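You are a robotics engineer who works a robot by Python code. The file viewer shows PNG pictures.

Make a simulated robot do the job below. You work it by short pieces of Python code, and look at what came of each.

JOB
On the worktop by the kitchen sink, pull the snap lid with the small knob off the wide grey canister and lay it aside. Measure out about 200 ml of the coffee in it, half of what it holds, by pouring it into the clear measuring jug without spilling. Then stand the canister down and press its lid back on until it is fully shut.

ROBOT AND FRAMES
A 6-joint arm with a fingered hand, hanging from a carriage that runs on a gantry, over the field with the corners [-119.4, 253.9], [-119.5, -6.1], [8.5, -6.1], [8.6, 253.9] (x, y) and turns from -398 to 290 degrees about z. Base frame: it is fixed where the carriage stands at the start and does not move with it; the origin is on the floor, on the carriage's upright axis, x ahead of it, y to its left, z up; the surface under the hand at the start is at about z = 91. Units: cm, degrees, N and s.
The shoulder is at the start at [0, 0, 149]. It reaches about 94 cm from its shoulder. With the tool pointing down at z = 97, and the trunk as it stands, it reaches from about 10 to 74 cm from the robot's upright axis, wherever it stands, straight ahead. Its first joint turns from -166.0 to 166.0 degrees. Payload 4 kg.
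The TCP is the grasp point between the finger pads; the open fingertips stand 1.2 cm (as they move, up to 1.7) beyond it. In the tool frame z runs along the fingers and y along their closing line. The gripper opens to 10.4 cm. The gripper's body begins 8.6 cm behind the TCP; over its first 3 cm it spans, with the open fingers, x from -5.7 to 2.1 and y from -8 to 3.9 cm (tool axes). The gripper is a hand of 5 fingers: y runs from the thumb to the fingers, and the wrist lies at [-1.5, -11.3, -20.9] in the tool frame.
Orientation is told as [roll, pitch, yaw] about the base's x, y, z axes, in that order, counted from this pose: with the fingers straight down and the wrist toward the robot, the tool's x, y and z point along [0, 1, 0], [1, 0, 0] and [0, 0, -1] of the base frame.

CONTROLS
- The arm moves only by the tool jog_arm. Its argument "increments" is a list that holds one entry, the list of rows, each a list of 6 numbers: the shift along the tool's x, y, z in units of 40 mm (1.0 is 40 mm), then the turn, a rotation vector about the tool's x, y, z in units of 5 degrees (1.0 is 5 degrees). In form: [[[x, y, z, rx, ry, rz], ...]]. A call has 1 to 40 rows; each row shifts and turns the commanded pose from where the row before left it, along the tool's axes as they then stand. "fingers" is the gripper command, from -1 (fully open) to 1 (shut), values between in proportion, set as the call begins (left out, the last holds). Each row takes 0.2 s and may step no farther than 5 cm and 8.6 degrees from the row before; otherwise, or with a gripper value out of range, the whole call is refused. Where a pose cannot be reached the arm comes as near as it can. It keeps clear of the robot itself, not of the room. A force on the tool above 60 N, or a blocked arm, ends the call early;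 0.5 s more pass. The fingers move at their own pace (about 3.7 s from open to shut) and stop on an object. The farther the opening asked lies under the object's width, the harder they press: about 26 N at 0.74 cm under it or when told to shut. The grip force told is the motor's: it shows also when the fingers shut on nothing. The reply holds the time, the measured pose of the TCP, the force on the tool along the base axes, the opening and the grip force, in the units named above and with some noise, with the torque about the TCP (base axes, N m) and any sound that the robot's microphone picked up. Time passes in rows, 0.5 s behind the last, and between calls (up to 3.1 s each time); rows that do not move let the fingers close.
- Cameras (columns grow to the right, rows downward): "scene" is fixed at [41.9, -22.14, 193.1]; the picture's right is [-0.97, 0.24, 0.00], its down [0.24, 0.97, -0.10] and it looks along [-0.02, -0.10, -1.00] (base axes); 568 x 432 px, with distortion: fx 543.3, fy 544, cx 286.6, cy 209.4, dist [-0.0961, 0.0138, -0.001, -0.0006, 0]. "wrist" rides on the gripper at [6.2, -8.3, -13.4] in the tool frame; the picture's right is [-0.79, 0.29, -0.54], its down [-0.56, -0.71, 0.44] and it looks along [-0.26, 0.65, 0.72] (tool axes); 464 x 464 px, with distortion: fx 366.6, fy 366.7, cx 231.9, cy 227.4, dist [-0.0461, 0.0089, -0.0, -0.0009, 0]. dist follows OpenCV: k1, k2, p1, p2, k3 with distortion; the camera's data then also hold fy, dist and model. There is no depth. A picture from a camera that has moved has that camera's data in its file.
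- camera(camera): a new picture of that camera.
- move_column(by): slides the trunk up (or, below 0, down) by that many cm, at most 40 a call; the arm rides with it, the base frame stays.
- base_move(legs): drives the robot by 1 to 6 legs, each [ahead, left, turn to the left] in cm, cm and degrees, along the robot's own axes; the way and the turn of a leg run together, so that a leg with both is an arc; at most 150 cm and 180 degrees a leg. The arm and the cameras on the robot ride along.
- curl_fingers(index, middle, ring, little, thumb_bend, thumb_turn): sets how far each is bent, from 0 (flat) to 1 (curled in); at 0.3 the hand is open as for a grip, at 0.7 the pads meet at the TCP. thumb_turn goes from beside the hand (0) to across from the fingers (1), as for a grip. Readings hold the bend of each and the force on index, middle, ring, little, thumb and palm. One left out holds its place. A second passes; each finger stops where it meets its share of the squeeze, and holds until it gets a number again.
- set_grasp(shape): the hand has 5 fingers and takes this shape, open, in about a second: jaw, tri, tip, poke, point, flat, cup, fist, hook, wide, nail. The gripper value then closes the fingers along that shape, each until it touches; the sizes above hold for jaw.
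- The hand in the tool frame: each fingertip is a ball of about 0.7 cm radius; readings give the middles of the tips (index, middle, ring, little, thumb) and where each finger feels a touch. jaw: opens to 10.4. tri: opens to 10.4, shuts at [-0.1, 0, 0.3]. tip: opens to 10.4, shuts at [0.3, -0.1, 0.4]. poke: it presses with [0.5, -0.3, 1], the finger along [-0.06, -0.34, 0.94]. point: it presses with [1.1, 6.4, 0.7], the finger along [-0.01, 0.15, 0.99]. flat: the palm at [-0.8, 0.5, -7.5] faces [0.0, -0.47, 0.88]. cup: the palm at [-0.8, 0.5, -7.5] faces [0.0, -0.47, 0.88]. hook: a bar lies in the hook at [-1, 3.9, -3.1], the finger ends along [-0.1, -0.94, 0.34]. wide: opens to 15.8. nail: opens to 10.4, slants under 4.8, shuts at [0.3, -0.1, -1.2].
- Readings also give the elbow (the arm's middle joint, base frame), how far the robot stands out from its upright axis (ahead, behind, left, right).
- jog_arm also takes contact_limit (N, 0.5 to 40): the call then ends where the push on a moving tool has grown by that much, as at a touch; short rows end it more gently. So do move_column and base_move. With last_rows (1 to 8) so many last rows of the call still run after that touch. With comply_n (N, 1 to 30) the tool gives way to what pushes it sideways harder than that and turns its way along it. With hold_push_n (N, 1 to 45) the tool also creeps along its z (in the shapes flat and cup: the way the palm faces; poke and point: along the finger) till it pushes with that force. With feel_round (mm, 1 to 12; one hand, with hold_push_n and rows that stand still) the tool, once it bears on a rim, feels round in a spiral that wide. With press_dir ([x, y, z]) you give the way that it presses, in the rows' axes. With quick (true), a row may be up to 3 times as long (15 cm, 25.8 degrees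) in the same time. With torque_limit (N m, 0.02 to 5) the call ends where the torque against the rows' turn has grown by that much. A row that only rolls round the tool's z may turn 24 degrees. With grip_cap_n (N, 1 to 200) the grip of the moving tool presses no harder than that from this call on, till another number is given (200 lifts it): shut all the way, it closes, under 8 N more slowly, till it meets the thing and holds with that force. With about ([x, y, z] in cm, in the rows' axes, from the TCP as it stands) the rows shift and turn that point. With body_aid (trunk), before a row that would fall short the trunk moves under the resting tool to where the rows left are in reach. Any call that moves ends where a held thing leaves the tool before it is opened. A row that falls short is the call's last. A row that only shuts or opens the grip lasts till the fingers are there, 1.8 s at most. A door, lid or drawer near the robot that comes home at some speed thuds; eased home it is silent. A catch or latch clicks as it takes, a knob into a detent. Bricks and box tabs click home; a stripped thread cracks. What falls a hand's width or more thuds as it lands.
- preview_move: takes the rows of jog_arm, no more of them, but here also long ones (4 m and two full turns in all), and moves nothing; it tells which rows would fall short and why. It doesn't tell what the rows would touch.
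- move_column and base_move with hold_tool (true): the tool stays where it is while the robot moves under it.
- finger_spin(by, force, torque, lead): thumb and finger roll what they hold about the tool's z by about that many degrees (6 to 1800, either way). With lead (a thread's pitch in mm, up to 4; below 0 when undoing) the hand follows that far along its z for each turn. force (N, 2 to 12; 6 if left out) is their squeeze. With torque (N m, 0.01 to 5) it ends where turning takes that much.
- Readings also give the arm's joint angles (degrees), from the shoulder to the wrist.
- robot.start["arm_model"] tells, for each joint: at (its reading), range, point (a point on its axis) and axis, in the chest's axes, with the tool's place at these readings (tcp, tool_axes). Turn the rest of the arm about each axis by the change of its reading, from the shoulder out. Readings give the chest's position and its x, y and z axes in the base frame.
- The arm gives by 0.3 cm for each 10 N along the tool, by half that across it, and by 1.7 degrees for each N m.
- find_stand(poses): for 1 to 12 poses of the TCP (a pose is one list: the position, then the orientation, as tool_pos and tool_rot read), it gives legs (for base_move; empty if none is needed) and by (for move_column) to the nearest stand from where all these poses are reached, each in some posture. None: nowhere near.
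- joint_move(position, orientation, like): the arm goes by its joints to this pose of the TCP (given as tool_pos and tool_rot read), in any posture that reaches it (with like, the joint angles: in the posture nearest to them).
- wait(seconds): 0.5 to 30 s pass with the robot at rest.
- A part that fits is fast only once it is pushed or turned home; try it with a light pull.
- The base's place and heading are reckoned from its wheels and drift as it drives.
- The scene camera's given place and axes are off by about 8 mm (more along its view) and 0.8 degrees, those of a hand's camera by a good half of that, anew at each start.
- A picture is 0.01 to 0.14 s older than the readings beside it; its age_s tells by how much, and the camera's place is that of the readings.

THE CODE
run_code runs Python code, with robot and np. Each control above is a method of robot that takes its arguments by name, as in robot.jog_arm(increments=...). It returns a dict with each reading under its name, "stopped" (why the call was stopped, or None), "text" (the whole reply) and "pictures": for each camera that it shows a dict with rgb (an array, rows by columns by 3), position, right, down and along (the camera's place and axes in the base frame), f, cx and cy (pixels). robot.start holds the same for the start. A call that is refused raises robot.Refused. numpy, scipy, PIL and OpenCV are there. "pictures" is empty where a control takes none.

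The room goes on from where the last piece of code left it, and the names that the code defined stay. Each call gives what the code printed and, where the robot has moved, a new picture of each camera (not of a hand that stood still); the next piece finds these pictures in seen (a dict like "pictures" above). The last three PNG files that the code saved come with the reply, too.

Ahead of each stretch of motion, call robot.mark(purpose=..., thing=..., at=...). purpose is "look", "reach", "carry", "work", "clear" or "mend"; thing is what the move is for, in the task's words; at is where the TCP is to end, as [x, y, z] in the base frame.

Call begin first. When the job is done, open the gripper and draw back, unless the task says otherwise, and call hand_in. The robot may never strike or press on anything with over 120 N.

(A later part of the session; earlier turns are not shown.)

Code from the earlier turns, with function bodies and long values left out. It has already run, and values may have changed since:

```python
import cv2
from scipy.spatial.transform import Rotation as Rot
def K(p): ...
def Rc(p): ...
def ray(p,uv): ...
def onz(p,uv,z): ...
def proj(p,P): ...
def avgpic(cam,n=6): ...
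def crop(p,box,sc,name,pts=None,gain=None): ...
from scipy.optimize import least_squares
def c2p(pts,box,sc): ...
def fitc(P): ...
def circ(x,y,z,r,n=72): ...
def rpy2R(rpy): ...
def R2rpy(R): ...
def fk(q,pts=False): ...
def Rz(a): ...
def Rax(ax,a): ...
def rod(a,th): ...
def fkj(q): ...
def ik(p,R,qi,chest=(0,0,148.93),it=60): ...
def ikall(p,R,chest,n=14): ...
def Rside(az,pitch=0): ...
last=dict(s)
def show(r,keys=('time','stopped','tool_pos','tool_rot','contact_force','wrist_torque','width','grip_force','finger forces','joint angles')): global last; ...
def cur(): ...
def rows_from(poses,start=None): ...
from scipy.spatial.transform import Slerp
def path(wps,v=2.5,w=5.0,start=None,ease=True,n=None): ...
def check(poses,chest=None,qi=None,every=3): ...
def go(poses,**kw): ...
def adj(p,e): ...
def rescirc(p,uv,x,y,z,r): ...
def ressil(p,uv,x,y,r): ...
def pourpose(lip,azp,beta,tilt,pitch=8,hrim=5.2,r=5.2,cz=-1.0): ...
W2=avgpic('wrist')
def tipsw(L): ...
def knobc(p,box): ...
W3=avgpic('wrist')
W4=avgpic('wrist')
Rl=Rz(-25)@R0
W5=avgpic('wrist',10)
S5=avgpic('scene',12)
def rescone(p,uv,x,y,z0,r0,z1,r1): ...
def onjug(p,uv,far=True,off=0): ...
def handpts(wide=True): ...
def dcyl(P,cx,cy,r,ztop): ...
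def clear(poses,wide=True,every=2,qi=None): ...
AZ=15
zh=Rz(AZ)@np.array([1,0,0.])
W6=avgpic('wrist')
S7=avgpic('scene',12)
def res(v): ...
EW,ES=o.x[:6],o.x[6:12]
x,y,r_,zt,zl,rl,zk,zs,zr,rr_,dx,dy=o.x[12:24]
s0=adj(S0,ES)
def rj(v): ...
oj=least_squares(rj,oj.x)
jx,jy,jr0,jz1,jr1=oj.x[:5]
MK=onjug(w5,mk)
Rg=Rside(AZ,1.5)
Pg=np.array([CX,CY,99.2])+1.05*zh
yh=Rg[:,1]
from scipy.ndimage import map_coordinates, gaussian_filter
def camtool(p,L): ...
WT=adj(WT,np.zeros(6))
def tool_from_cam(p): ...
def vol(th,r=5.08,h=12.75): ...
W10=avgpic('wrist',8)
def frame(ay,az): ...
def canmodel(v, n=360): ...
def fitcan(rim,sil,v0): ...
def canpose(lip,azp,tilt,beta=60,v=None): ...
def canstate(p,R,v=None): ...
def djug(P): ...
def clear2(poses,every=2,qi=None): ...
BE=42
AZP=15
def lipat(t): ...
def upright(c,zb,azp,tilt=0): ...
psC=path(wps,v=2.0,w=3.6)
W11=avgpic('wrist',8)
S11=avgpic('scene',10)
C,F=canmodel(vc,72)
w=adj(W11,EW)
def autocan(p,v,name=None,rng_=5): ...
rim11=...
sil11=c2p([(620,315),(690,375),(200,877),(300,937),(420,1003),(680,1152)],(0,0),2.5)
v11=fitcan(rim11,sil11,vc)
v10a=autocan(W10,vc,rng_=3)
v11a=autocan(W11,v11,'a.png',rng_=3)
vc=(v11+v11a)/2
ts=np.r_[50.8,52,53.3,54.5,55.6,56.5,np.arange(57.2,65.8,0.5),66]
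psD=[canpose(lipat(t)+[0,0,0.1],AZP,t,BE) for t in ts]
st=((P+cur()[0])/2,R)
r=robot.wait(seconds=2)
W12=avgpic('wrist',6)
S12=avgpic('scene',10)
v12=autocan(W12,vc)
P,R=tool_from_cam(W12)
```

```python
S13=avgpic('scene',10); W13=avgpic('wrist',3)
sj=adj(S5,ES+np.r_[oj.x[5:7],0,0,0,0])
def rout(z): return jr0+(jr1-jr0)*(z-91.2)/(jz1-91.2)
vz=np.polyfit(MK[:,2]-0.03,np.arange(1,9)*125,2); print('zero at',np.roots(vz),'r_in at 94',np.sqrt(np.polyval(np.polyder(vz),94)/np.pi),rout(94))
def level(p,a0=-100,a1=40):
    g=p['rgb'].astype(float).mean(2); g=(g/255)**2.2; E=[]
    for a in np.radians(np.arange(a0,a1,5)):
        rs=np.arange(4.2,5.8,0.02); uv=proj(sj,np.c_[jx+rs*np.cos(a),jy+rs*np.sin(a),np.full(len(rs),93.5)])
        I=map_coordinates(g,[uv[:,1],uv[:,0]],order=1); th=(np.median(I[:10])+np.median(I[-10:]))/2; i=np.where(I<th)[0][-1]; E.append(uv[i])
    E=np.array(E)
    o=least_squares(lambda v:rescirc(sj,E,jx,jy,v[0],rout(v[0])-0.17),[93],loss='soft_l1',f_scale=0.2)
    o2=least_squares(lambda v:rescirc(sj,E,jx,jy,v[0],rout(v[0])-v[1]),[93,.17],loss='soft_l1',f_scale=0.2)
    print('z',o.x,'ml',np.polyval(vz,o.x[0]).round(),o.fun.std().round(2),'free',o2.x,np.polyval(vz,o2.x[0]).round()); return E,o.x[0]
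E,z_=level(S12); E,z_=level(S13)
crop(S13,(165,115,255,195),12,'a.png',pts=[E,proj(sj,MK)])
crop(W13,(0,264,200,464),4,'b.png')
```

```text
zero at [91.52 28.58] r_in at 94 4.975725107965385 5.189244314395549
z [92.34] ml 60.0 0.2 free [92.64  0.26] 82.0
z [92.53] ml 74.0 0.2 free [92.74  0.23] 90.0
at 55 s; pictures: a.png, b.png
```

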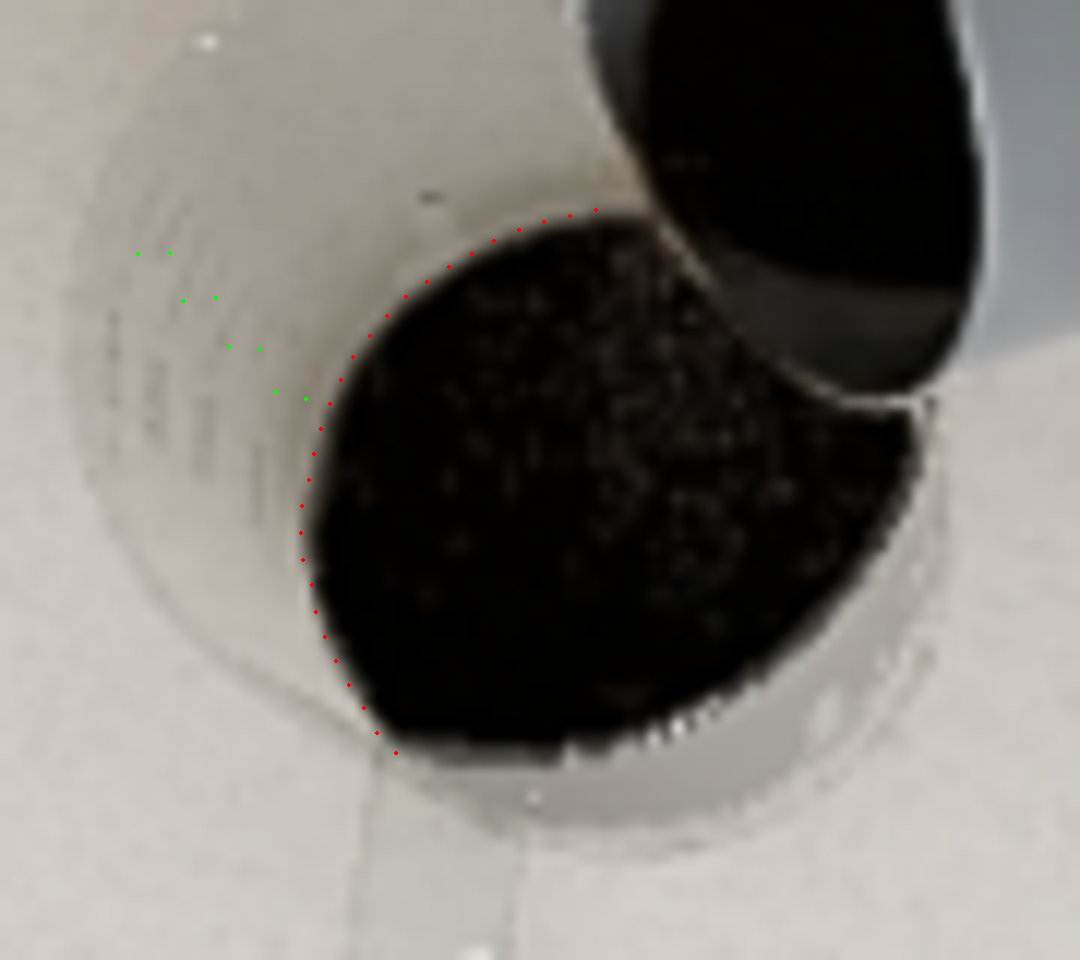

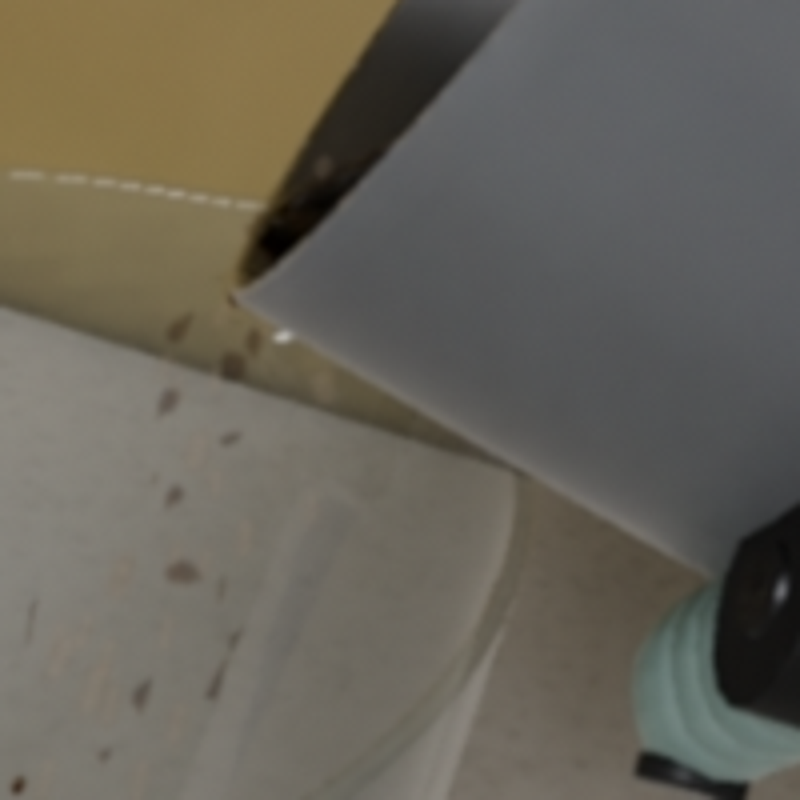

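```python
a=canpose(lipat(66)+[0,0,0.1],AZP,66,BE)
psE=[canpose(lipat(t)+[0,0,0.1],AZP,t,BE) for t in np.linspace(66,71.8,12)[1:]]
robot.mark(purpose='work',thing='coffee poured into the measuring jug',at=psE[-1][0].round(1).tolist())
r=robot.jog_arm(increments=[rows_from(psE,start=a)]); print(r['stopped'],r['time'])
r=robot.wait(seconds=2); print(r['time'],r['mean force'])
level(avgpic('scene',4))
r=robot.wait(seconds=3); show(r); F2=r
W14=avgpic('wrist',4); L14=dict(last); S14=avgpic('scene',10)
v14=autocan(W14,vc); P,R=tool_from_cam(W14); print(v14,canstate(P,R,v14))
E,z_=level(S14)
crop(S14,(165,115,255,195),12,'a.png',pts=[E,proj(sj,MK)])
```

```text
None 57.5
59.5 [0.14, 0.12, -4.53]
z [93.65] ml 159.0 0.15 free [93.77  0.21] 168.0
time: 62.8
tool_pos: [40.47, -47.33, 111.09]
tool_rot: [20.0, -39.8, -89.5]
contact_force: [0.4, 0.7, -5.1]
mean force: [0.05, 0.09, -4.17]
wrist_torque: [0.01, -0.13, 0.0]
width: 10.01
grip_force: 25.9
shape: wide
bend: [0.33, 0.33, 0.32, 0.29, 0.37, 0.96]
finger forces: [34.2, 22.5, 4.3, 1.2, 65.0, 0.1]
fingertips: [[1.04, 5.8, 0.08], [-1.01, 5.5, 0.41], [-3.1, 5.64, 0.02], [-5.51, 5.59, -1.86], [0.31, -5.83, 0.13]]
touch: [[1.05, 5.4, -0.65], [-1.0, 5.11, 0.27], [-3.15, 5.34, -0.41], [-5.37, 4.73, -2.61], [0.4, -4.71, -2.72]]
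joint angles: [32.6, 10.1, 0.0, 83.7, 41.1, -13.8, 13.1]
elbow: [8.58, -5.49, 120.2]
trunk travel left (down, up): [-59.6, 0.2]
robot x, y, heading: [0.37, -0.26, 0.5]
stands out: [42.6, 9.8, 9.8, 53.4]
chest position: [-0.01, 0.0, 156.6]
chest axes: [[1.0, 0.0, -0.0002], [0.0, 1.0, 0.0002], [0.0002, -0.0002, 1.0]]
rms 0.806896141117365
rms 0.8060498968620791
[ 5.29  0.12 -1.11  3.14  1.46] (np.float64(71.34638543993529), np.float64(14.70359642525081), array([ 46.54, -45.02, 108.36]))
z [93.69] ml 162.0 0.17 free [93.78  0.2 ] 169.0
at 63 s; pictures: scene, wrist, a.png
```

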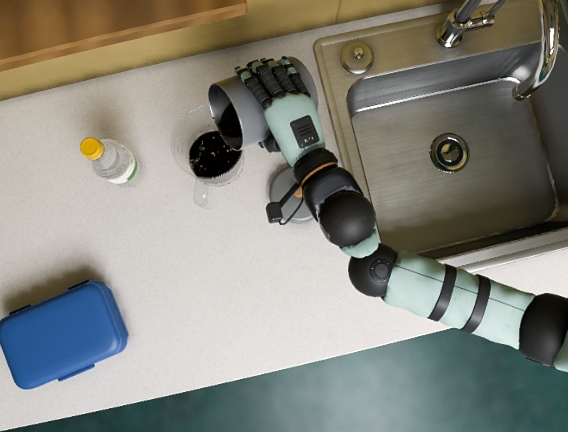

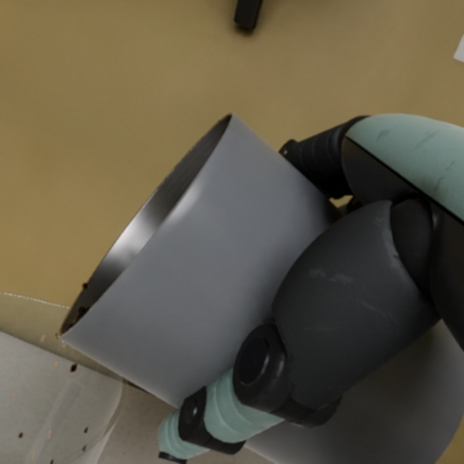

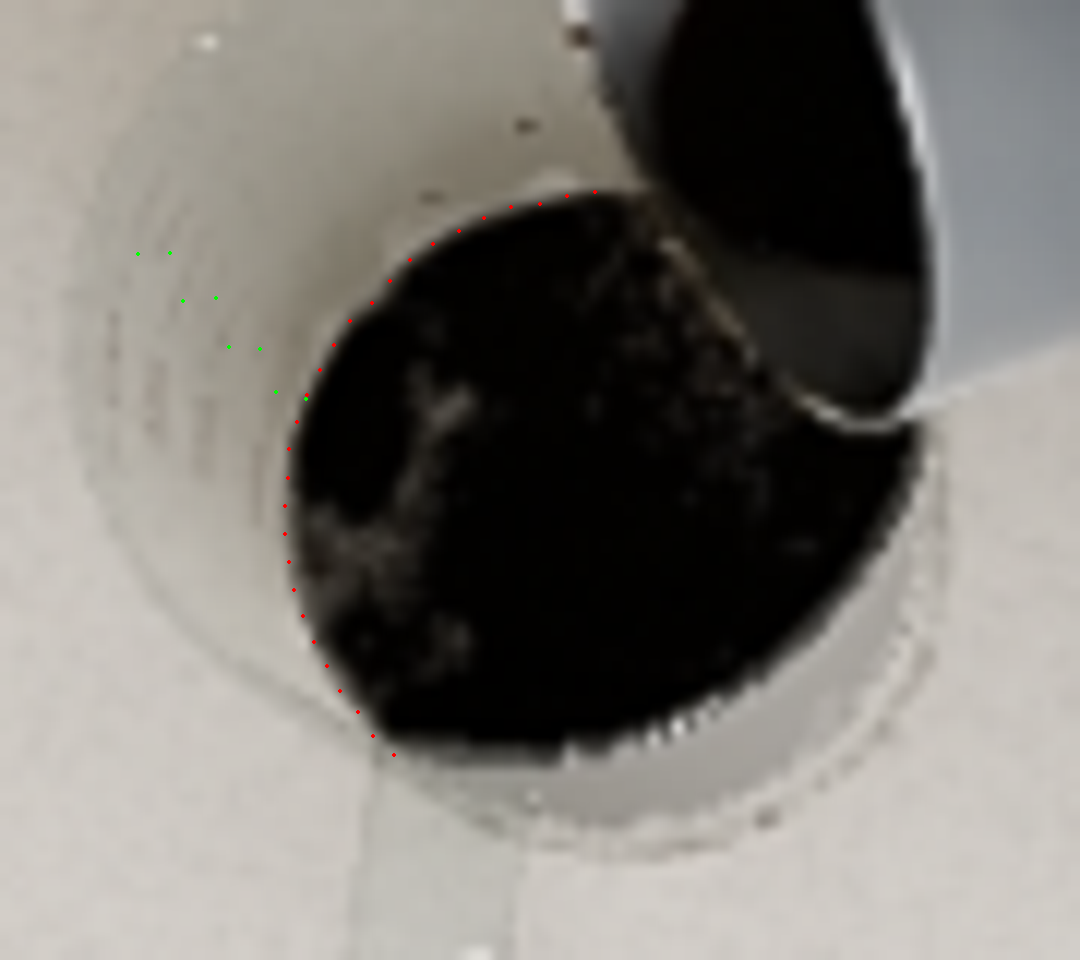

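```python
r=robot.wait(seconds=3); last=r; print(r['time'],r['mean force']); F3=r
S15=avgpic('scene',16)
E,z_=level(S15)
def level2(p,gam,a0=-100,a1=40):
    g=p['rgb'].astype(float).mean(2); g=(g/255)**gam; E=[]
    for a in np.radians(np.arange(a0,a1,3)):
        rs=np.arange(4.4,5.9,0.01); uv=proj(sj,np.c_[jx+rs*np.cos(a),jy+rs*np.sin(a),np.full(len(rs),93.5)])
        I=map_coordinates(g,[uv[:,1],uv[:,0]],order=1); th=(np.median(I[:20])+np.median(I[-20:]))/2; i=np.where(I<th)[0][-1]; E.append(uv[i])
    E=np.array(E); o=least_squares(lambda v:rescirc(sj,E,jx,jy,v[0],rout(v[0])-0.21),[93],loss='soft_l1',f_scale=0.2)
    return np.polyval(vz,o.x[0]).round()
for g in (1,2.2): print(g,[level2(p,g) for p in (S12,S13,S14,S15)])
crop(S5,(165,115,255,195),12,'a.png',gain=(130,210),pts=[E,proj(sj,MK),proj(sj,circ(jx,jy,91.52,rout(91.52)-.21)),proj(sj,circ(jx,jy,94.8,rout(94.8)))])
```

```text
69.6 [-0.07, -0.04, -4.09]
z [93.85] ml 174.0 0.17 free [93.88  0.18] 177.0
1 [np.float64(69.0), np.float64(76.0), np.float64(161.0), np.float64(173.0)]
2.2 [np.float64(79.0), np.float64(91.0), np.float64(175.0), np.float64(187.0)]
at 70 s; pictures: scene, wrist, a.png
```

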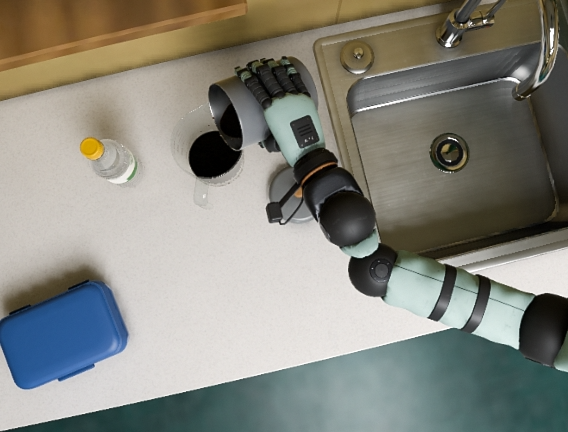

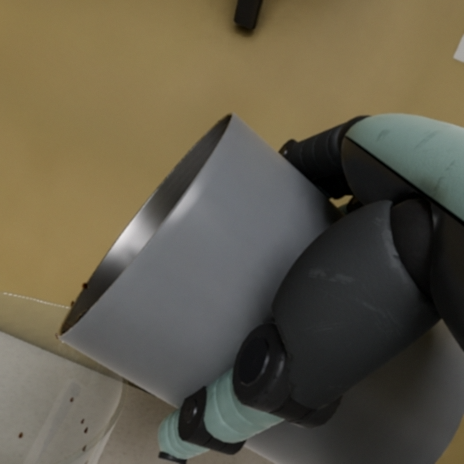

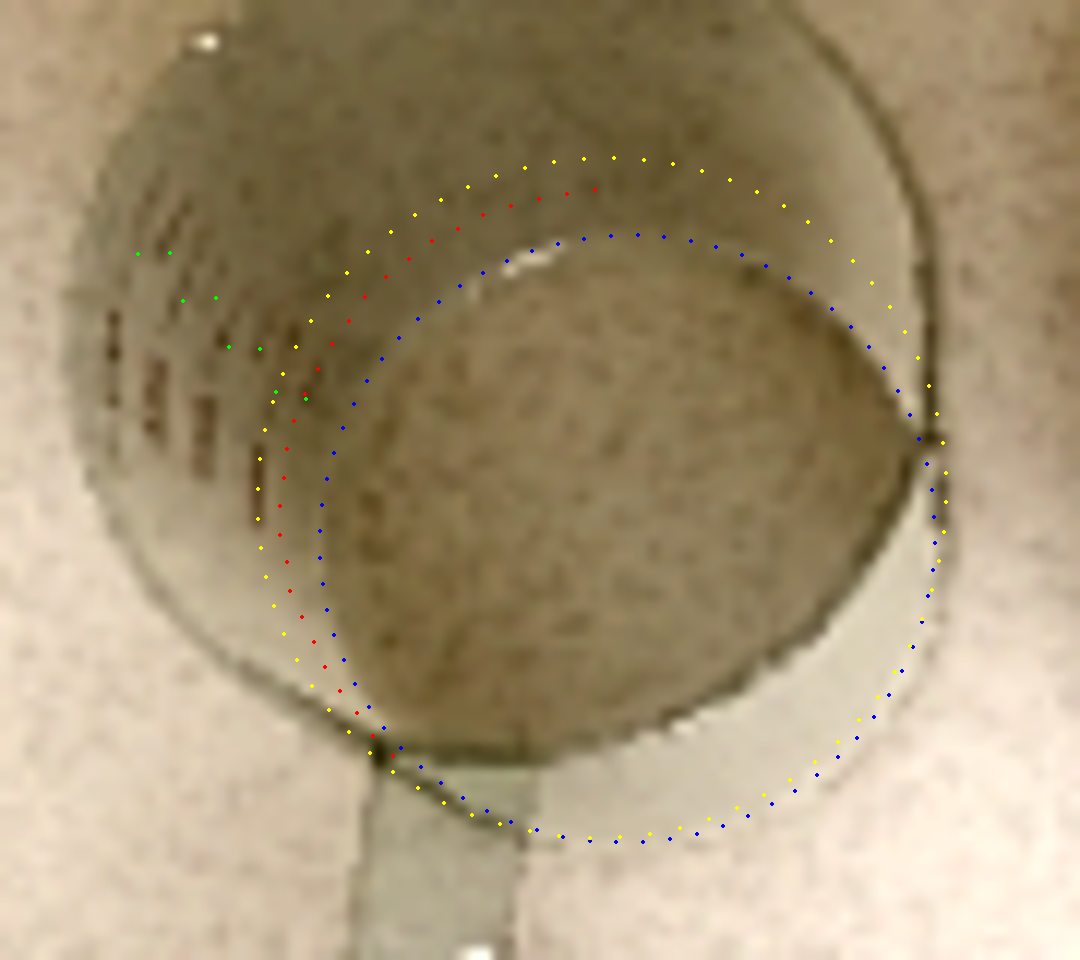

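```python
a=canpose(lipat(71.8)+[0,0,0.1],AZP,71.8,BE)
ps1=[canpose(lipat(t)+[0,0,0.1],AZP,t,BE) for t in (71,69.5,67.5,65,62.2,59.2,56,52.6,49,45.5)]
wps=[canpose([40.7,-44.8,111.0],19,22,BE),upright((36.8,-36),98.9,30,3),upright((43.5,-25.5),97.5,45),upright((51.5,-19.7),94.5,55.5),upright((53.05,-19.1),92.5,57)]
ps2=path(wps,v=2.1,w=3.8,start=ps1[-1],n=30)
psR=ps1+ps2
clear2(psR,every=3)
rw=rows_from(psR,start=a); print(robot.preview_move(increments=[rw])['text'])
robot.mark(purpose='carry',thing='wide grey canister',at=[54.1,-18.8,99.2])
r=robot.jog_arm(increments=[rw]); show(r)
W16=avgpic('wrist',8); L16=dict(last); S16=avgpic('scene',10)
v16=autocan(W16,vc,'a.png',rng_=7); P,R=tool_from_cam(W16); print(v16,canstate(P,R,v16))
w=adj(W16,EW)
crop(W16,(340,0,464,130),8,'b.png',gain=(0,170),pts=[proj(w,MK),proj(w,circ(jx,jy,94.17,rout(94.17)-.21))])
print(np.roots(vz-[0,0,200]))
```

```text
0 [ 40.5 -47.3 111.1] [ 33.  10.  84.  41. -14.  14.] e0.0 sv12 dq1 tilt 71.0 [ 46.7 -45.1 108.5] | low 104.2 jug 1.6 hdl 7.5 spout 2.8| hand jug 2.0 hdl 9.9
3 [ 40.3 -47.4 110.8] [ 34.   9.  84.  38. -13.  21.] e0.0 sv12 dq3 tilt 65.0 [ 46.7 -45.1 108.8] | low 103.2 jug 1.4 hdl 7.7 spout 2.9| hand jug 1.8 hdl 9.7
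6 [ 40.  -47.5 110.3] [ 36.   7.  84.  34. -11.  31.] e0.0 sv12 dq4 tilt 56.0 [ 46.6 -45.1 109.5] | low 102.1 jug 1.3 hdl 8.1 spout 3.0| hand jug 1.6 hdl 9.5
9 [ 39.  -47.7 109.8] [40.  6. 83. 29. -8. 43.] e0.0 sv11 dq4 tilt 45.5 [ 45.7 -45.4 110.2] | low 101.0 jug 1.6 hdl 9.3 spout 3.5| hand jug 1.9 hdl 9.9
12 [ 37.4 -47.7 109.2] [44.  3. 84. 23. -6. 49.] e0.0 sv11 dq2 tilt 40.0 [ 44.  -45.3 110.3] | low 100.2 jug 2.4 hdl 10.4 spout 4.5| hand jug 3.1 hdl 11.1
15 [ 35.7 -47.6 108.5] [48.  1. 84. 16. -2. 57.] e0.0 sv11 dq3 tilt 32.0 [ 42.  -45.1 110.5] | low 99.4 jug 3.6 hdl 11.9 spout 5.9| hand jug 4.6 hdl 12.3
18 [ 34.9 -47.4 107.8] [53.  0. 81.  9.  3. 67.] e0.0 sv10 dq3 tilt 22.3 [ 40.7 -44.8 111. ] | low 98.8 jug 4.2 hdl 12.9 spout 6.7| hand jug 5.3 hdl 12.8
21 [ 35.7 -43.1 107.4] [53. -4. 82.  2.  7. 75.] e0.0 sv9 dq3 tilt 12.6 [ 40.7 -40.5 111.6] | low 98.7 jug 3.3 hdl 10.9 spout 7.6| hand jug 6.6 hdl 11.4
24 [ 37.5 -36.  107. ] [47. -9. 84.  2. 13. 85.] e0.0 sv8 dq3 tilt 2.9 [ 41.4 -33.1 112. ] | low 98.9 jug 4.0 hdl 8.1 spout 10.8| hand jug 5.9 hdl 11.5
27 [ 40.5 -30.3 106.3] [ 40. -10.  83.   1.  15.  86.] e0.0 sv7 dq2 tilt 1.4 [ 44.1 -27.2 111.5] | low 98.3 jug 6.0 hdl 6.5 spout 14.1| hand jug 5.1 hdl 8.5
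30 [ 44.3 -25.5 105.3] [34. -9. 80.  0. 18. 87.] e0.0 sv7 dq2 tilt 0.0 [ 47.6 -22.3 110.7] | low 97.5 jug 8.6 hdl 6.4 spout 17.7| hand jug 6.9 hdl 5.6
code28:27: RuntimeWarning: invalid value encountered in arccos
  return np.degrees(np.arccos(a[2])),np.degrees(np.arctan2(a[1],a[0])),Cw[np.argmin(Cw[:,2])]
33 [ 48.5 -21.9 104.1] [28. -5. 73.  1. 20. 88.] e0.0 sv8 dq2 tilt nan [ 48.5 -27.2 109.4] | low 96.3 jug 11.4 hdl 7.6 spout 20.9| hand jug 9.1 hdl 5.7
36 [ 52.  -19.7 102.6] [25.  1. 64. -1. 23. 87.] e0.0 sv8 dq3 tilt nan [ 52.3 -25.  107.9] | low 94.7 jug 13.6 hdl 9.0 spout 23.2| hand jug 11.1 hdl 6.5
39 [ 53.8 -18.9 100.3] [24.  6. 53. -2. 29. 86.] e0.0 sv7 dq4 tilt 0.0 [ 54.4 -24.2 105.7] | low 92.5 jug 14.6 hdl 9.8 spout 24.3| hand jug 12.1 hdl 7.0
every row is in reach
fingertips at the last pose, as now bent (base frame): [[55.5, -24.4, 101.5], [55.6, -24.1, 99.4], [55.2, -24.5, 97.3], [53.2, -25.0, 95.0], [52.4, -13.2, 100.4]]
time: 78.3
tool_pos: [53.82, -18.91, 100.2]
tool_rot: [86.8, -1.1, -74.9]
contact_force: [-0.1, 0.3, -4.3]
wrist_torque: [0.03, 0.01, -0.03]
width: 10.02
grip_force: 26.1
shape: wide
bend: [0.33, 0.33, 0.32, 0.3, 0.37, 0.96]
finger forces: [34.6, 21.8, 4.4, 0.9, 62.8, 0.1]
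fingertips: [[1.04, 5.8, 0.08], [-1.01, 5.5, 0.41], [-3.1, 5.64, 0.02], [-5.47, 5.64, -2.0], [0.33, -5.84, 0.19]]
touch: [[1.11, 5.35, -0.72], [-0.91, 5.18, 0.3], [-3.2, 5.25, -0.39], [-5.4, 4.84, -2.7], [0.4, -4.65, -2.69]]
joint angles: [24.0, 5.8, 0.0, 53.3, -2.2, 29.0, 86.0]
elbow: [6.92, -3.01, 119.59]
joints allow a turn about the tool's z of: [90.0, -20.0]
trunk travel left (down, up): [-59.6, 0.2]
robot x, y, heading: [0.37, -0.26, 0.5]
stands out: [56.7, 9.4, 9.4, 27.1]
chest position: [-0.02, 0.0, 156.6]
chest axes: [[1.0, 0.0, -0.0003], [0.0, 1.0, 0.0001], [0.0003, -0.0001, 1.0]]
rms 0.9119623834003368
rms 0.8265777783196762
[ 5.28  0.14 -1.    2.26  1.3 ] (np.float64(0.9419019801330573), np.float64(-1.30042669104018), array([ 58.41, -19.21, 105.47]))
[94.18 25.92]
at 78 s; pictures: scene, wrist, a.png, b.png
```

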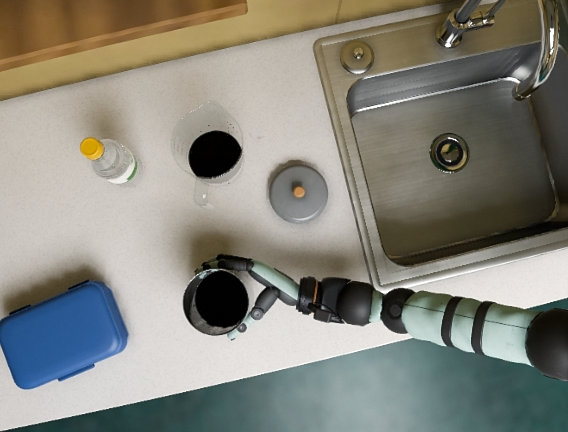

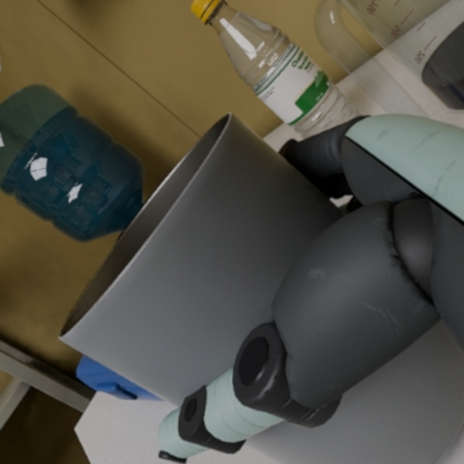

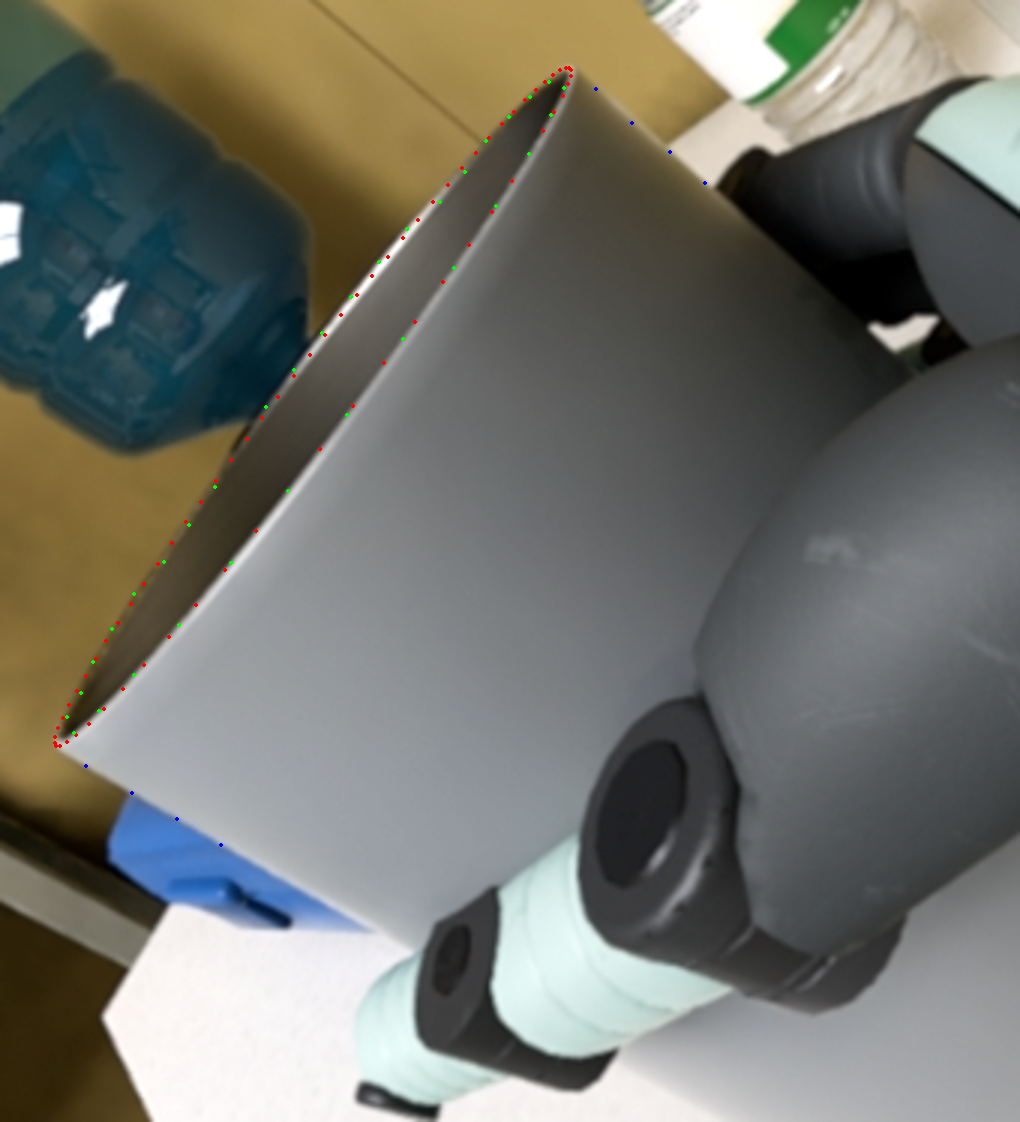

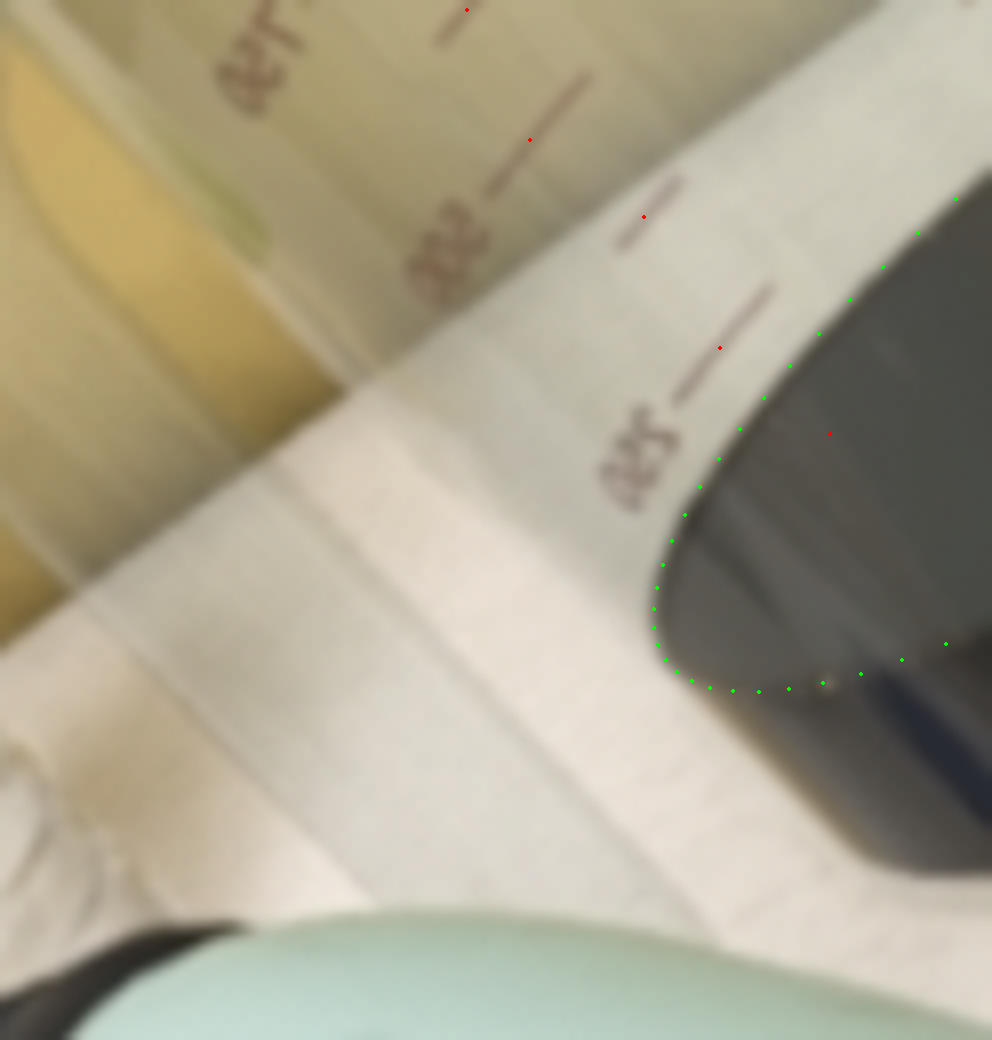

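```python
a=canpose([0,0,0],57,0,BE,vc); b=canpose([0,0,0],57,0,BE,v16)
p_,R_=cur(); Rn=R_@a[1].T@b[1]
dz=np.cumsum([0.3,0.3,0.2,0.15,0.12,0.1,0.1,0.1,0.1,0.1,0.1,0.1])
ps=[(p_-[0,0,d],Slerp([0,1],Rot.from_matrix([R_,Rn]))(min(1,(i+1)/2)).as_matrix()) for i,d in enumerate(dz)]
r=go(ps,contact_limit=4)
r=robot.wait(seconds=0.5); last=r; print(r['mean force'],r['wrist_torque'],r['tool_pos'])
crop(S16,(160,90,340,230),6,'a.png',gain=(110,220))
```

```text
time: 80.6
tool_pos: [53.89, -18.86, 99.12]
tool_rot: [87.8, -1.5, -75.1]
contact_force: [-0.6, -0.5, -2.7]
wrist_torque: [-0.05, -0.04, 0.02]
width: 10.02
grip_force: 25.8
shape: wide
bend: [0.33, 0.33, 0.32, 0.3, 0.37, 0.96]
finger forces: [34.7, 21.7, 4.3, 0.7, 62.5, 0.1]
fingertips: [[1.04, 5.8, 0.08], [-1.01, 5.5, 0.41], [-3.1, 5.64, 0.02], [-5.47, 5.64, -2.0], [0.33, -5.84, 0.19]]
touch: [[1.09, 5.44, -0.67], [-0.93, 5.18, 0.27], [-3.09, 5.32, -0.46], [-5.41, 4.77, -2.67], [0.38, -4.73, -2.72]]
joint angles: [23.9, 8.3, 0.0, 46.5, -2.2, 34.3, 86.2]
elbow: [8.06, -3.53, 119.7]
joints allow a turn about the tool's z of: [90.0, -10.0]
trunk travel left (down, up): [-59.6, 0.2]
robot x, y, heading: [0.37, -0.26, 0.5]
stands out: [56.7, 9.4, 9.4, 27.1]
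chest position: [-0.01, -0.01, 156.6]
chest axes: [[1.0, 0.0, -0.0002], [0.0, 1.0, 0.0001], [0.0002, -0.0001, 1.0]]
stopped in row 9: the force on the tool changed by as much as was asked; the commanded pose now lies on the row's line, as far along as the tool got
[-0.38, -0.23, -2.84] [-0.03, 0.02, -0.04] [53.91, -18.87, 99.15]
at 81 s; pictures: scene, wrist, a.png
```

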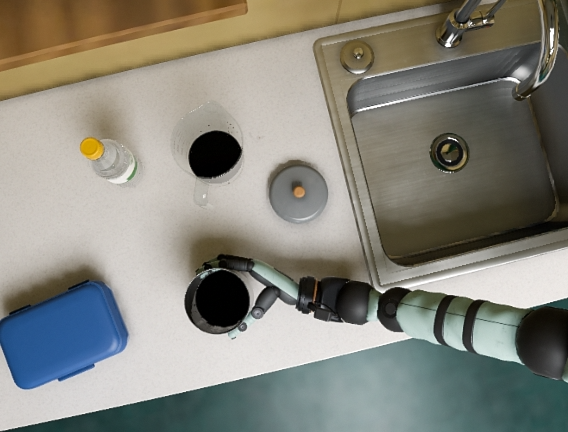

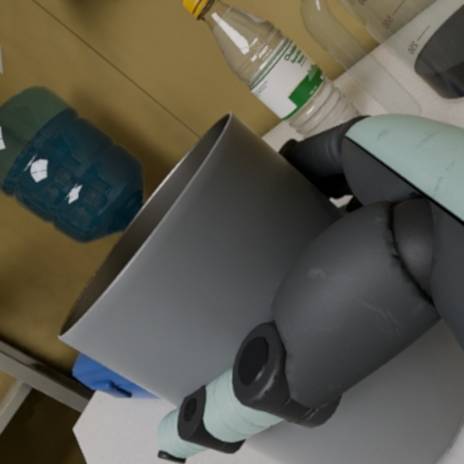

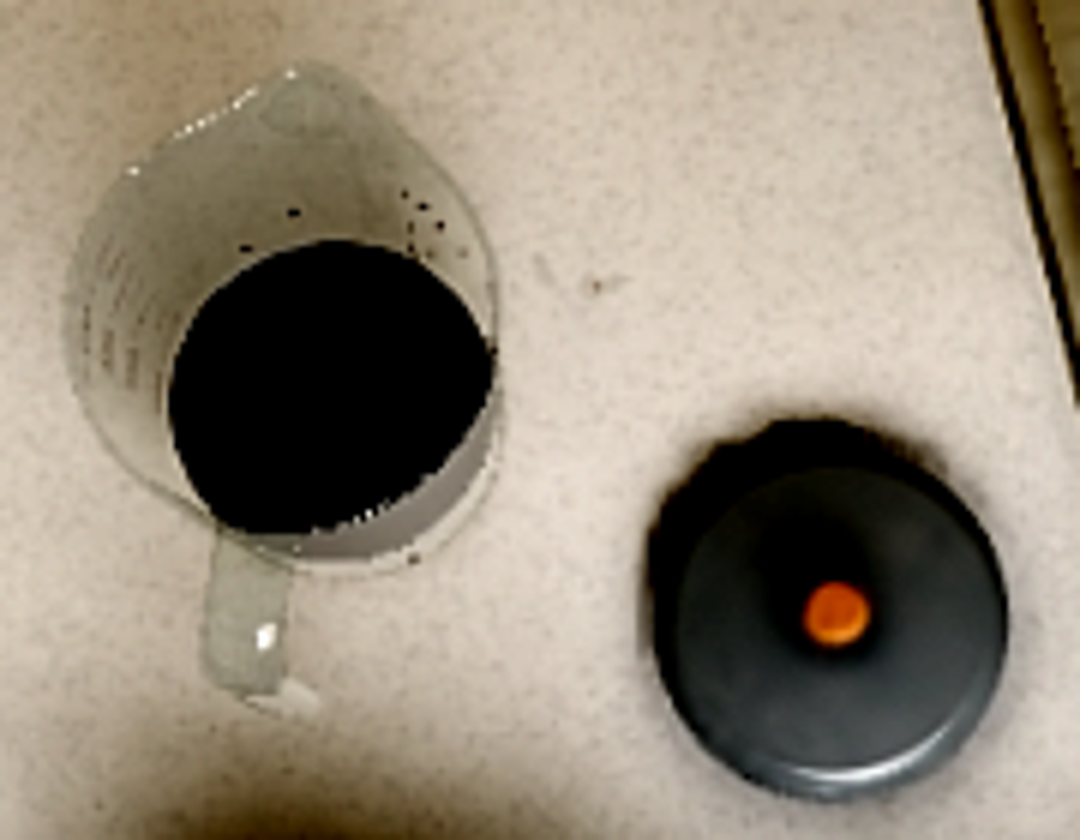

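```python
robot.mark(purpose='clear',thing='wide grey canister',at=(Pg-9*zh+[0,0,1.8]).round(1).tolist())
r=robot.jog_arm(increments=[[[-0.05/4,0,0,0,0,0]]+[[0]*6]*2],fingers=-1); show(r)
W17=avgpic('wrist',6); L17=dict(last)
if r['width']>14:
    psB=path([(Pg-4*zh+0.2*yh+[0,0,0.5],Rside(AZ,3)),(Pg-9.3*zh+[0,0,1.9],Rside(AZ,8))],v=1.7)
    r=go(psB)
    W18=avgpic('wrist',8); L18=dict(last); S18=avgpic('scene',12)
    print(onz(s0,[[259,137],[250,134]],91.2))
```

```text
time: 83.4
tool_pos: [53.83, -18.96, 99.1]
tool_rot: [87.9, -1.4, -74.9]
contact_force: [-0.7, 0.0, 0.4]
mean force: [-0.05, 0.32, -0.03]
wrist_torque: [0.0, -0.01, 0.02]
width: 15.74
grip_force: 0.0
shape: wide
bend: [0.12, 0.14, 0.1, 0.0, 0.0, 0.96]
finger forces: [0.0, 0.0, 0.0, 0.0, 0.0, 0.1]
fingertips: [[1.44, 8.49, -1.68], [-0.99, 8.63, -1.61], [-3.38, 8.64, -1.89], [-6.06, 7.8, -3.93], [0.05, -8.55, -1.55]]
joint angles: [24.0, 8.5, 0.0, 45.9, -2.3, 34.7, 86.3]
elbow: [8.52, -3.63, 120.03]
joints allow a turn about the tool's z of: [90.0, -10.0]
trunk travel left (down, up): [-59.6, 0.2]
robot x, y, heading: [0.37, -0.26, 0.5]
stands out: [55.5, 9.4, 9.4, 29.2]
chest position: [0.0, -0.01, 156.6]
chest axes: [[1.0, 0.0, 0.0], [0.0, 1.0, 0.0], [0.0, 0.0, 1.0]]
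time: 85.4
tool_pos: [45.11, -21.19, 101.09]
tool_rot: [81.9, 0.2, -75.0]
contact_force: [0.1, 1.0, -0.3]
wrist_torque: [-0.03, 0.03, 0.01]
width: 15.73
grip_force: 0.1
shape: wide
bend: [0.12, 0.14, 0.1, 0.0, 0.0, 0.96]
finger forces: [0.0, 0.1, 0.0, 0.1, 0.0, 0.1]
fingertips: [[1.44, 8.49, -1.68], [-0.99, 8.63, -1.61], [-3.38, 8.64, -1.89], [-6.06, 7.8, -3.93], [0.05, -8.55, -1.55]]
joint angles: [40.7, -7.2, 0.0, 73.7, -19.1, 15.8, 77.7]
elbow: [-0.39, 0.59, 118.67]
joints allow a turn about the tool's z of: [80.0, -30.0]
trunk travel left (down, up): [-59.6, 0.2]
robot x, y, heading: [0.37, -0.26, 0.5]
stands out: [46.7, 10.0, 10.0, 31.5]
chest position: [0.0, -0.01, 156.6]
chest axes: [[1.0, 0.0, 0.0], [0.0, 1.0, 0.0], [0.0, 0.0, 1.0]]
[[ 40.08 -46.66  91.2 ]
 [ 41.6  -47.63  91.2 ]]
at 85 s; pictures: scene, wrist
```

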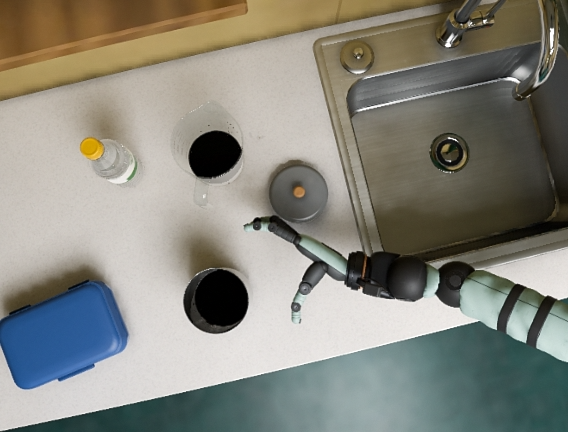

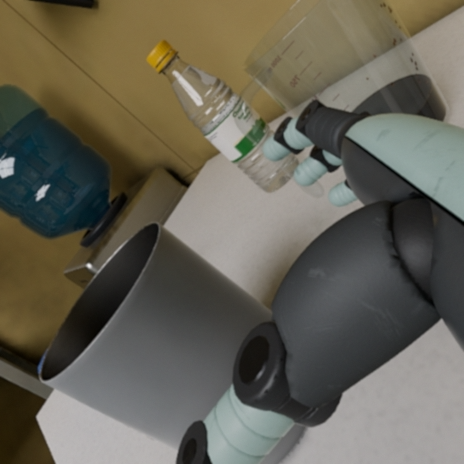

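```python
def rimfit(p,c=(53.1,-19.1)):
    g=p['rgb'].astype(float).mean(2); E=[]
    for a in np.radians(np.arange(0,360,4)):
        rs=np.arange(4.6,5.7,0.01); uv=proj(s0,np.c_[c[0]+rs*np.cos(a),c[1]+rs*np.sin(a),np.full(len(rs),104.34)])
        I=map_coordinates(gaussian_filter(g,0.5),[uv[:,1],uv[:,0]],order=3); d=np.gradient(I); E.append(uv[np.argmax(d)])
    P=onz(s0,E,104.34); o=least_squares(lambda v:np.hypot(P[:,0]-v[0],P[:,1]-v[1])-v[2],[*c,5.1],loss='soft_l1',f_scale=0.02); return o.x,o.fun.std()
print(rimfit(S5),rimfit(S7),rimfit(S18,(53.3,-19.2)))
def shift(a,b,box):
    A=a['rgb'][box[1]:box[3],box[0]:box[2]].astype(np.float32).mean(2);B=b['rgb'][box[1]:box[3],box[0]:box[2]].astype(np.float32).mean(2)
    return cv2.findTransformECC(A,B,np.eye(2,3,dtype=np.float32),cv2.MOTION_TRANSLATION)[1][:,2]
print('box',shift(S7,S18,(0,270,140,400)),'lid',shift(S7,S18,(275,160,335,210)))
w6=adj(W6,EW); kc=knobc(W6,(190,260,280,340)); print(kc,onz(w6,[kc[0]],zt+zk-zl),tool_from_cam(W6)[0],tool_from_cam(W5)[0],tool_from_cam(W3)[0],tool_from_cam(W4)[0])
crop(W6,(20,200,320,464),4,'a.png',gain=(20,200),pts=[proj(w6,circ(35.8,-34.65,zt,rl)),proj(w6,circ(35.8,-34.65,zt+zk-zl,1.05))])
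p_,R_=cur()
psK=path([((38.5,-28,102.3),Slerp([0,1],Rot.from_matrix([Rl,Rg]))(0.45).as_matrix()),((35.9,-34.55,98.6),Rl),((35.88,-34.63,97.4),Rl)],v=2.5,w=6.5)
clear(psK,wide=False)
robot.mark(purpose='reach',thing='knob of the snap lid',at=[35.9,-34.6,95.25])
r=robot.set_grasp(shape='tri'); last=r
r=go(psK,fingers=0.15)
W19=avgpic('wrist',6); L19=dict(last)
w=adj(W19,EW); kc=knobc(W19,(160,260,280,360)); print(kc,onz(w,[kc[0]],zt+zk-zl),tool_from_cam(W19)[0])
kc=knobc(W2,(160,260,280,360)); print(kc,onz(adj(W2,EW),[kc[0]],zk),tool_from_cam(W2)[0])
```

```text
(array([ 53.09, -19.12,   5.18]), np.float64(0.10021851778048246)) (array([ 53.09, -19.12,   5.18]), np.float64(0.09991123845332249)) (array([ 53.33, -19.24,   5.19]), np.float64(0.06026832358677364))
box [ 0. -0.] lid [0.02 0.06]
(array([232.08, 303.45]), array([  19,   20,   47,   47, 1728], dtype=int32)) [[ 35.69 -34.69  95.01]] [ 35.92 -34.66  95.26] [ 35.94 -34.66  95.29] [ 53.09 -19.02 107.33] [ 53.16 -18.98 110.42]
0 [ 44.7 -21.5 101.3] [ 44.  -7.  75. -23.  13.  75.] e0.0 sv7.8 dq4 tab 3.5 can 3.8 jug 9.9 hdl 7.7 lid 2.7 knob 5.0
2 [ 43.5 -22.5 101.7] [ 51.  -8.  79. -32.   5.  68.] e0.0 sv8.6 dq5 tab 4.2 can 4.8 jug 9.1 hdl 7.5 lid 3.3 knob 3.7
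4 [ 42.  -23.8 102. ] [ 58.  -7.  83. -41.  -4.  61.] e0.0 sv9.7 dq5 tab 5.1 can 6.1 jug 8.2 hdl 7.4 lid 3.8 knob 3.6
6 [ 40.5 -25.3 102.2] [ 64.  -5.  86. -48. -15.  55.] e0.0 sv10.8 dq5 tab 6.0 can 7.4 jug 7.4 hdl 7.3 lid 3.8 knob 4.1
8 [ 39.1 -27.  102.3] [ 67.  -2.  89. -54. -25.  49.] e0.0 sv11.7 dq5 tab 6.8 can 8.7 jug 6.4 hdl 7.2 lid 4.6 knob 3.8
10 [ 38.1 -28.8 102.2] [ 68.   1.  91. -57. -34.  44.] e0.0 sv11.7 dq5 tab 7.5 can 9.9 jug 5.5 hdl 7.1 lid 5.3 knob 4.1
12 [ 37.1 -31.  101.7] [ 67.   5.  91. -58. -43.  37.] e0.0 sv10.6 dq4 tab 7.7 can 11.5 jug 4.6 hdl 7.0 lid 5.5 knob 4.9
14 [ 36.4 -32.9 100.8] [ 65.   7.  90. -54. -50.  28.] e0.0 sv9.4 dq5 tab 7.3 can 12.8 jug 3.7 hdl 7.1 lid 5.3 knob 5.4
16 [ 36.  -34.1  99.6] [ 62.   8.  89. -47. -55.  17.] e0.0 sv8.3 dq6 tab 6.6 can 13.6 jug 3.1 hdl 6.9 lid 4.7 knob 5.0
18 [ 35.9 -34.6  98.5] [ 58.   8.  89. -38. -58.   6.] e0.0 sv7.6 dq5 tab 5.8 can 13.8 jug 2.8 hdl 6.7 lid 3.6 knob 4.4
19 [ 35.9 -34.6  97.4] [ 58.   7.  87. -36. -56.   4.] e0.0 sv8.1 dq2 tab 4.7 can 13.8 jug 2.7 hdl 6.7 lid 2.5 knob 4.1
time: 90.8
tool_pos: [35.69, -34.72, 97.59]
tool_rot: [0.0, 0.1, -25.0]
contact_force: [0.4, 0.4, 0.7]
wrist_torque: [-0.02, 0.0, -0.02]
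width: 4.4
grip_force: 0.1
shape: tri
bend: [0.53, 0.53, 0.95, 0.96, 0.53, 1.0]
finger forces: [0.1, 0.0, 0.1, 0.1, 0.0, 0.1]
fingertips: [[0.82, 2.95, 0.42], [-0.98, 2.94, 0.38], [-2.61, -0.72, -5.55], [-4.22, -0.98, -6.25], [-0.06, -3.05, 0.36]]
joint angles: [58.1, 7.4, 0.0, 87.0, -36.4, -56.7, 4.2]
elbow: [4.42, -7.23, 120.04]
joints allow a turn about the tool's z of: [80.0, -70.0]
trunk travel left (down, up): [-59.6, 0.2]
robot x, y, heading: [0.37, -0.26, 0.5]
stands out: [41.5, 9.8, 9.8, 41.3]
chest position: [0.0, -0.01, 156.6]
chest axes: [[1.0, 0.0, -0.0001], [0.0, 1.0, 0.0], [0.0001, 0.0, 1.0]]
(array([205.98, 313.15]), array([  25,   32,   43,   43, 1459], dtype=int32)) [[ 35.58 -34.73  95.01]] [ 35.68 -34.82  97.42]
(array([203.4 , 319.71]), array([  22,   38,   43,   44, 1490], dtype=int32)) [[ 53.01 -19.12 107.04]] [ 53.43 -19.13 109.61]
at 91 s; pictures: scene, wrist, a.png
```

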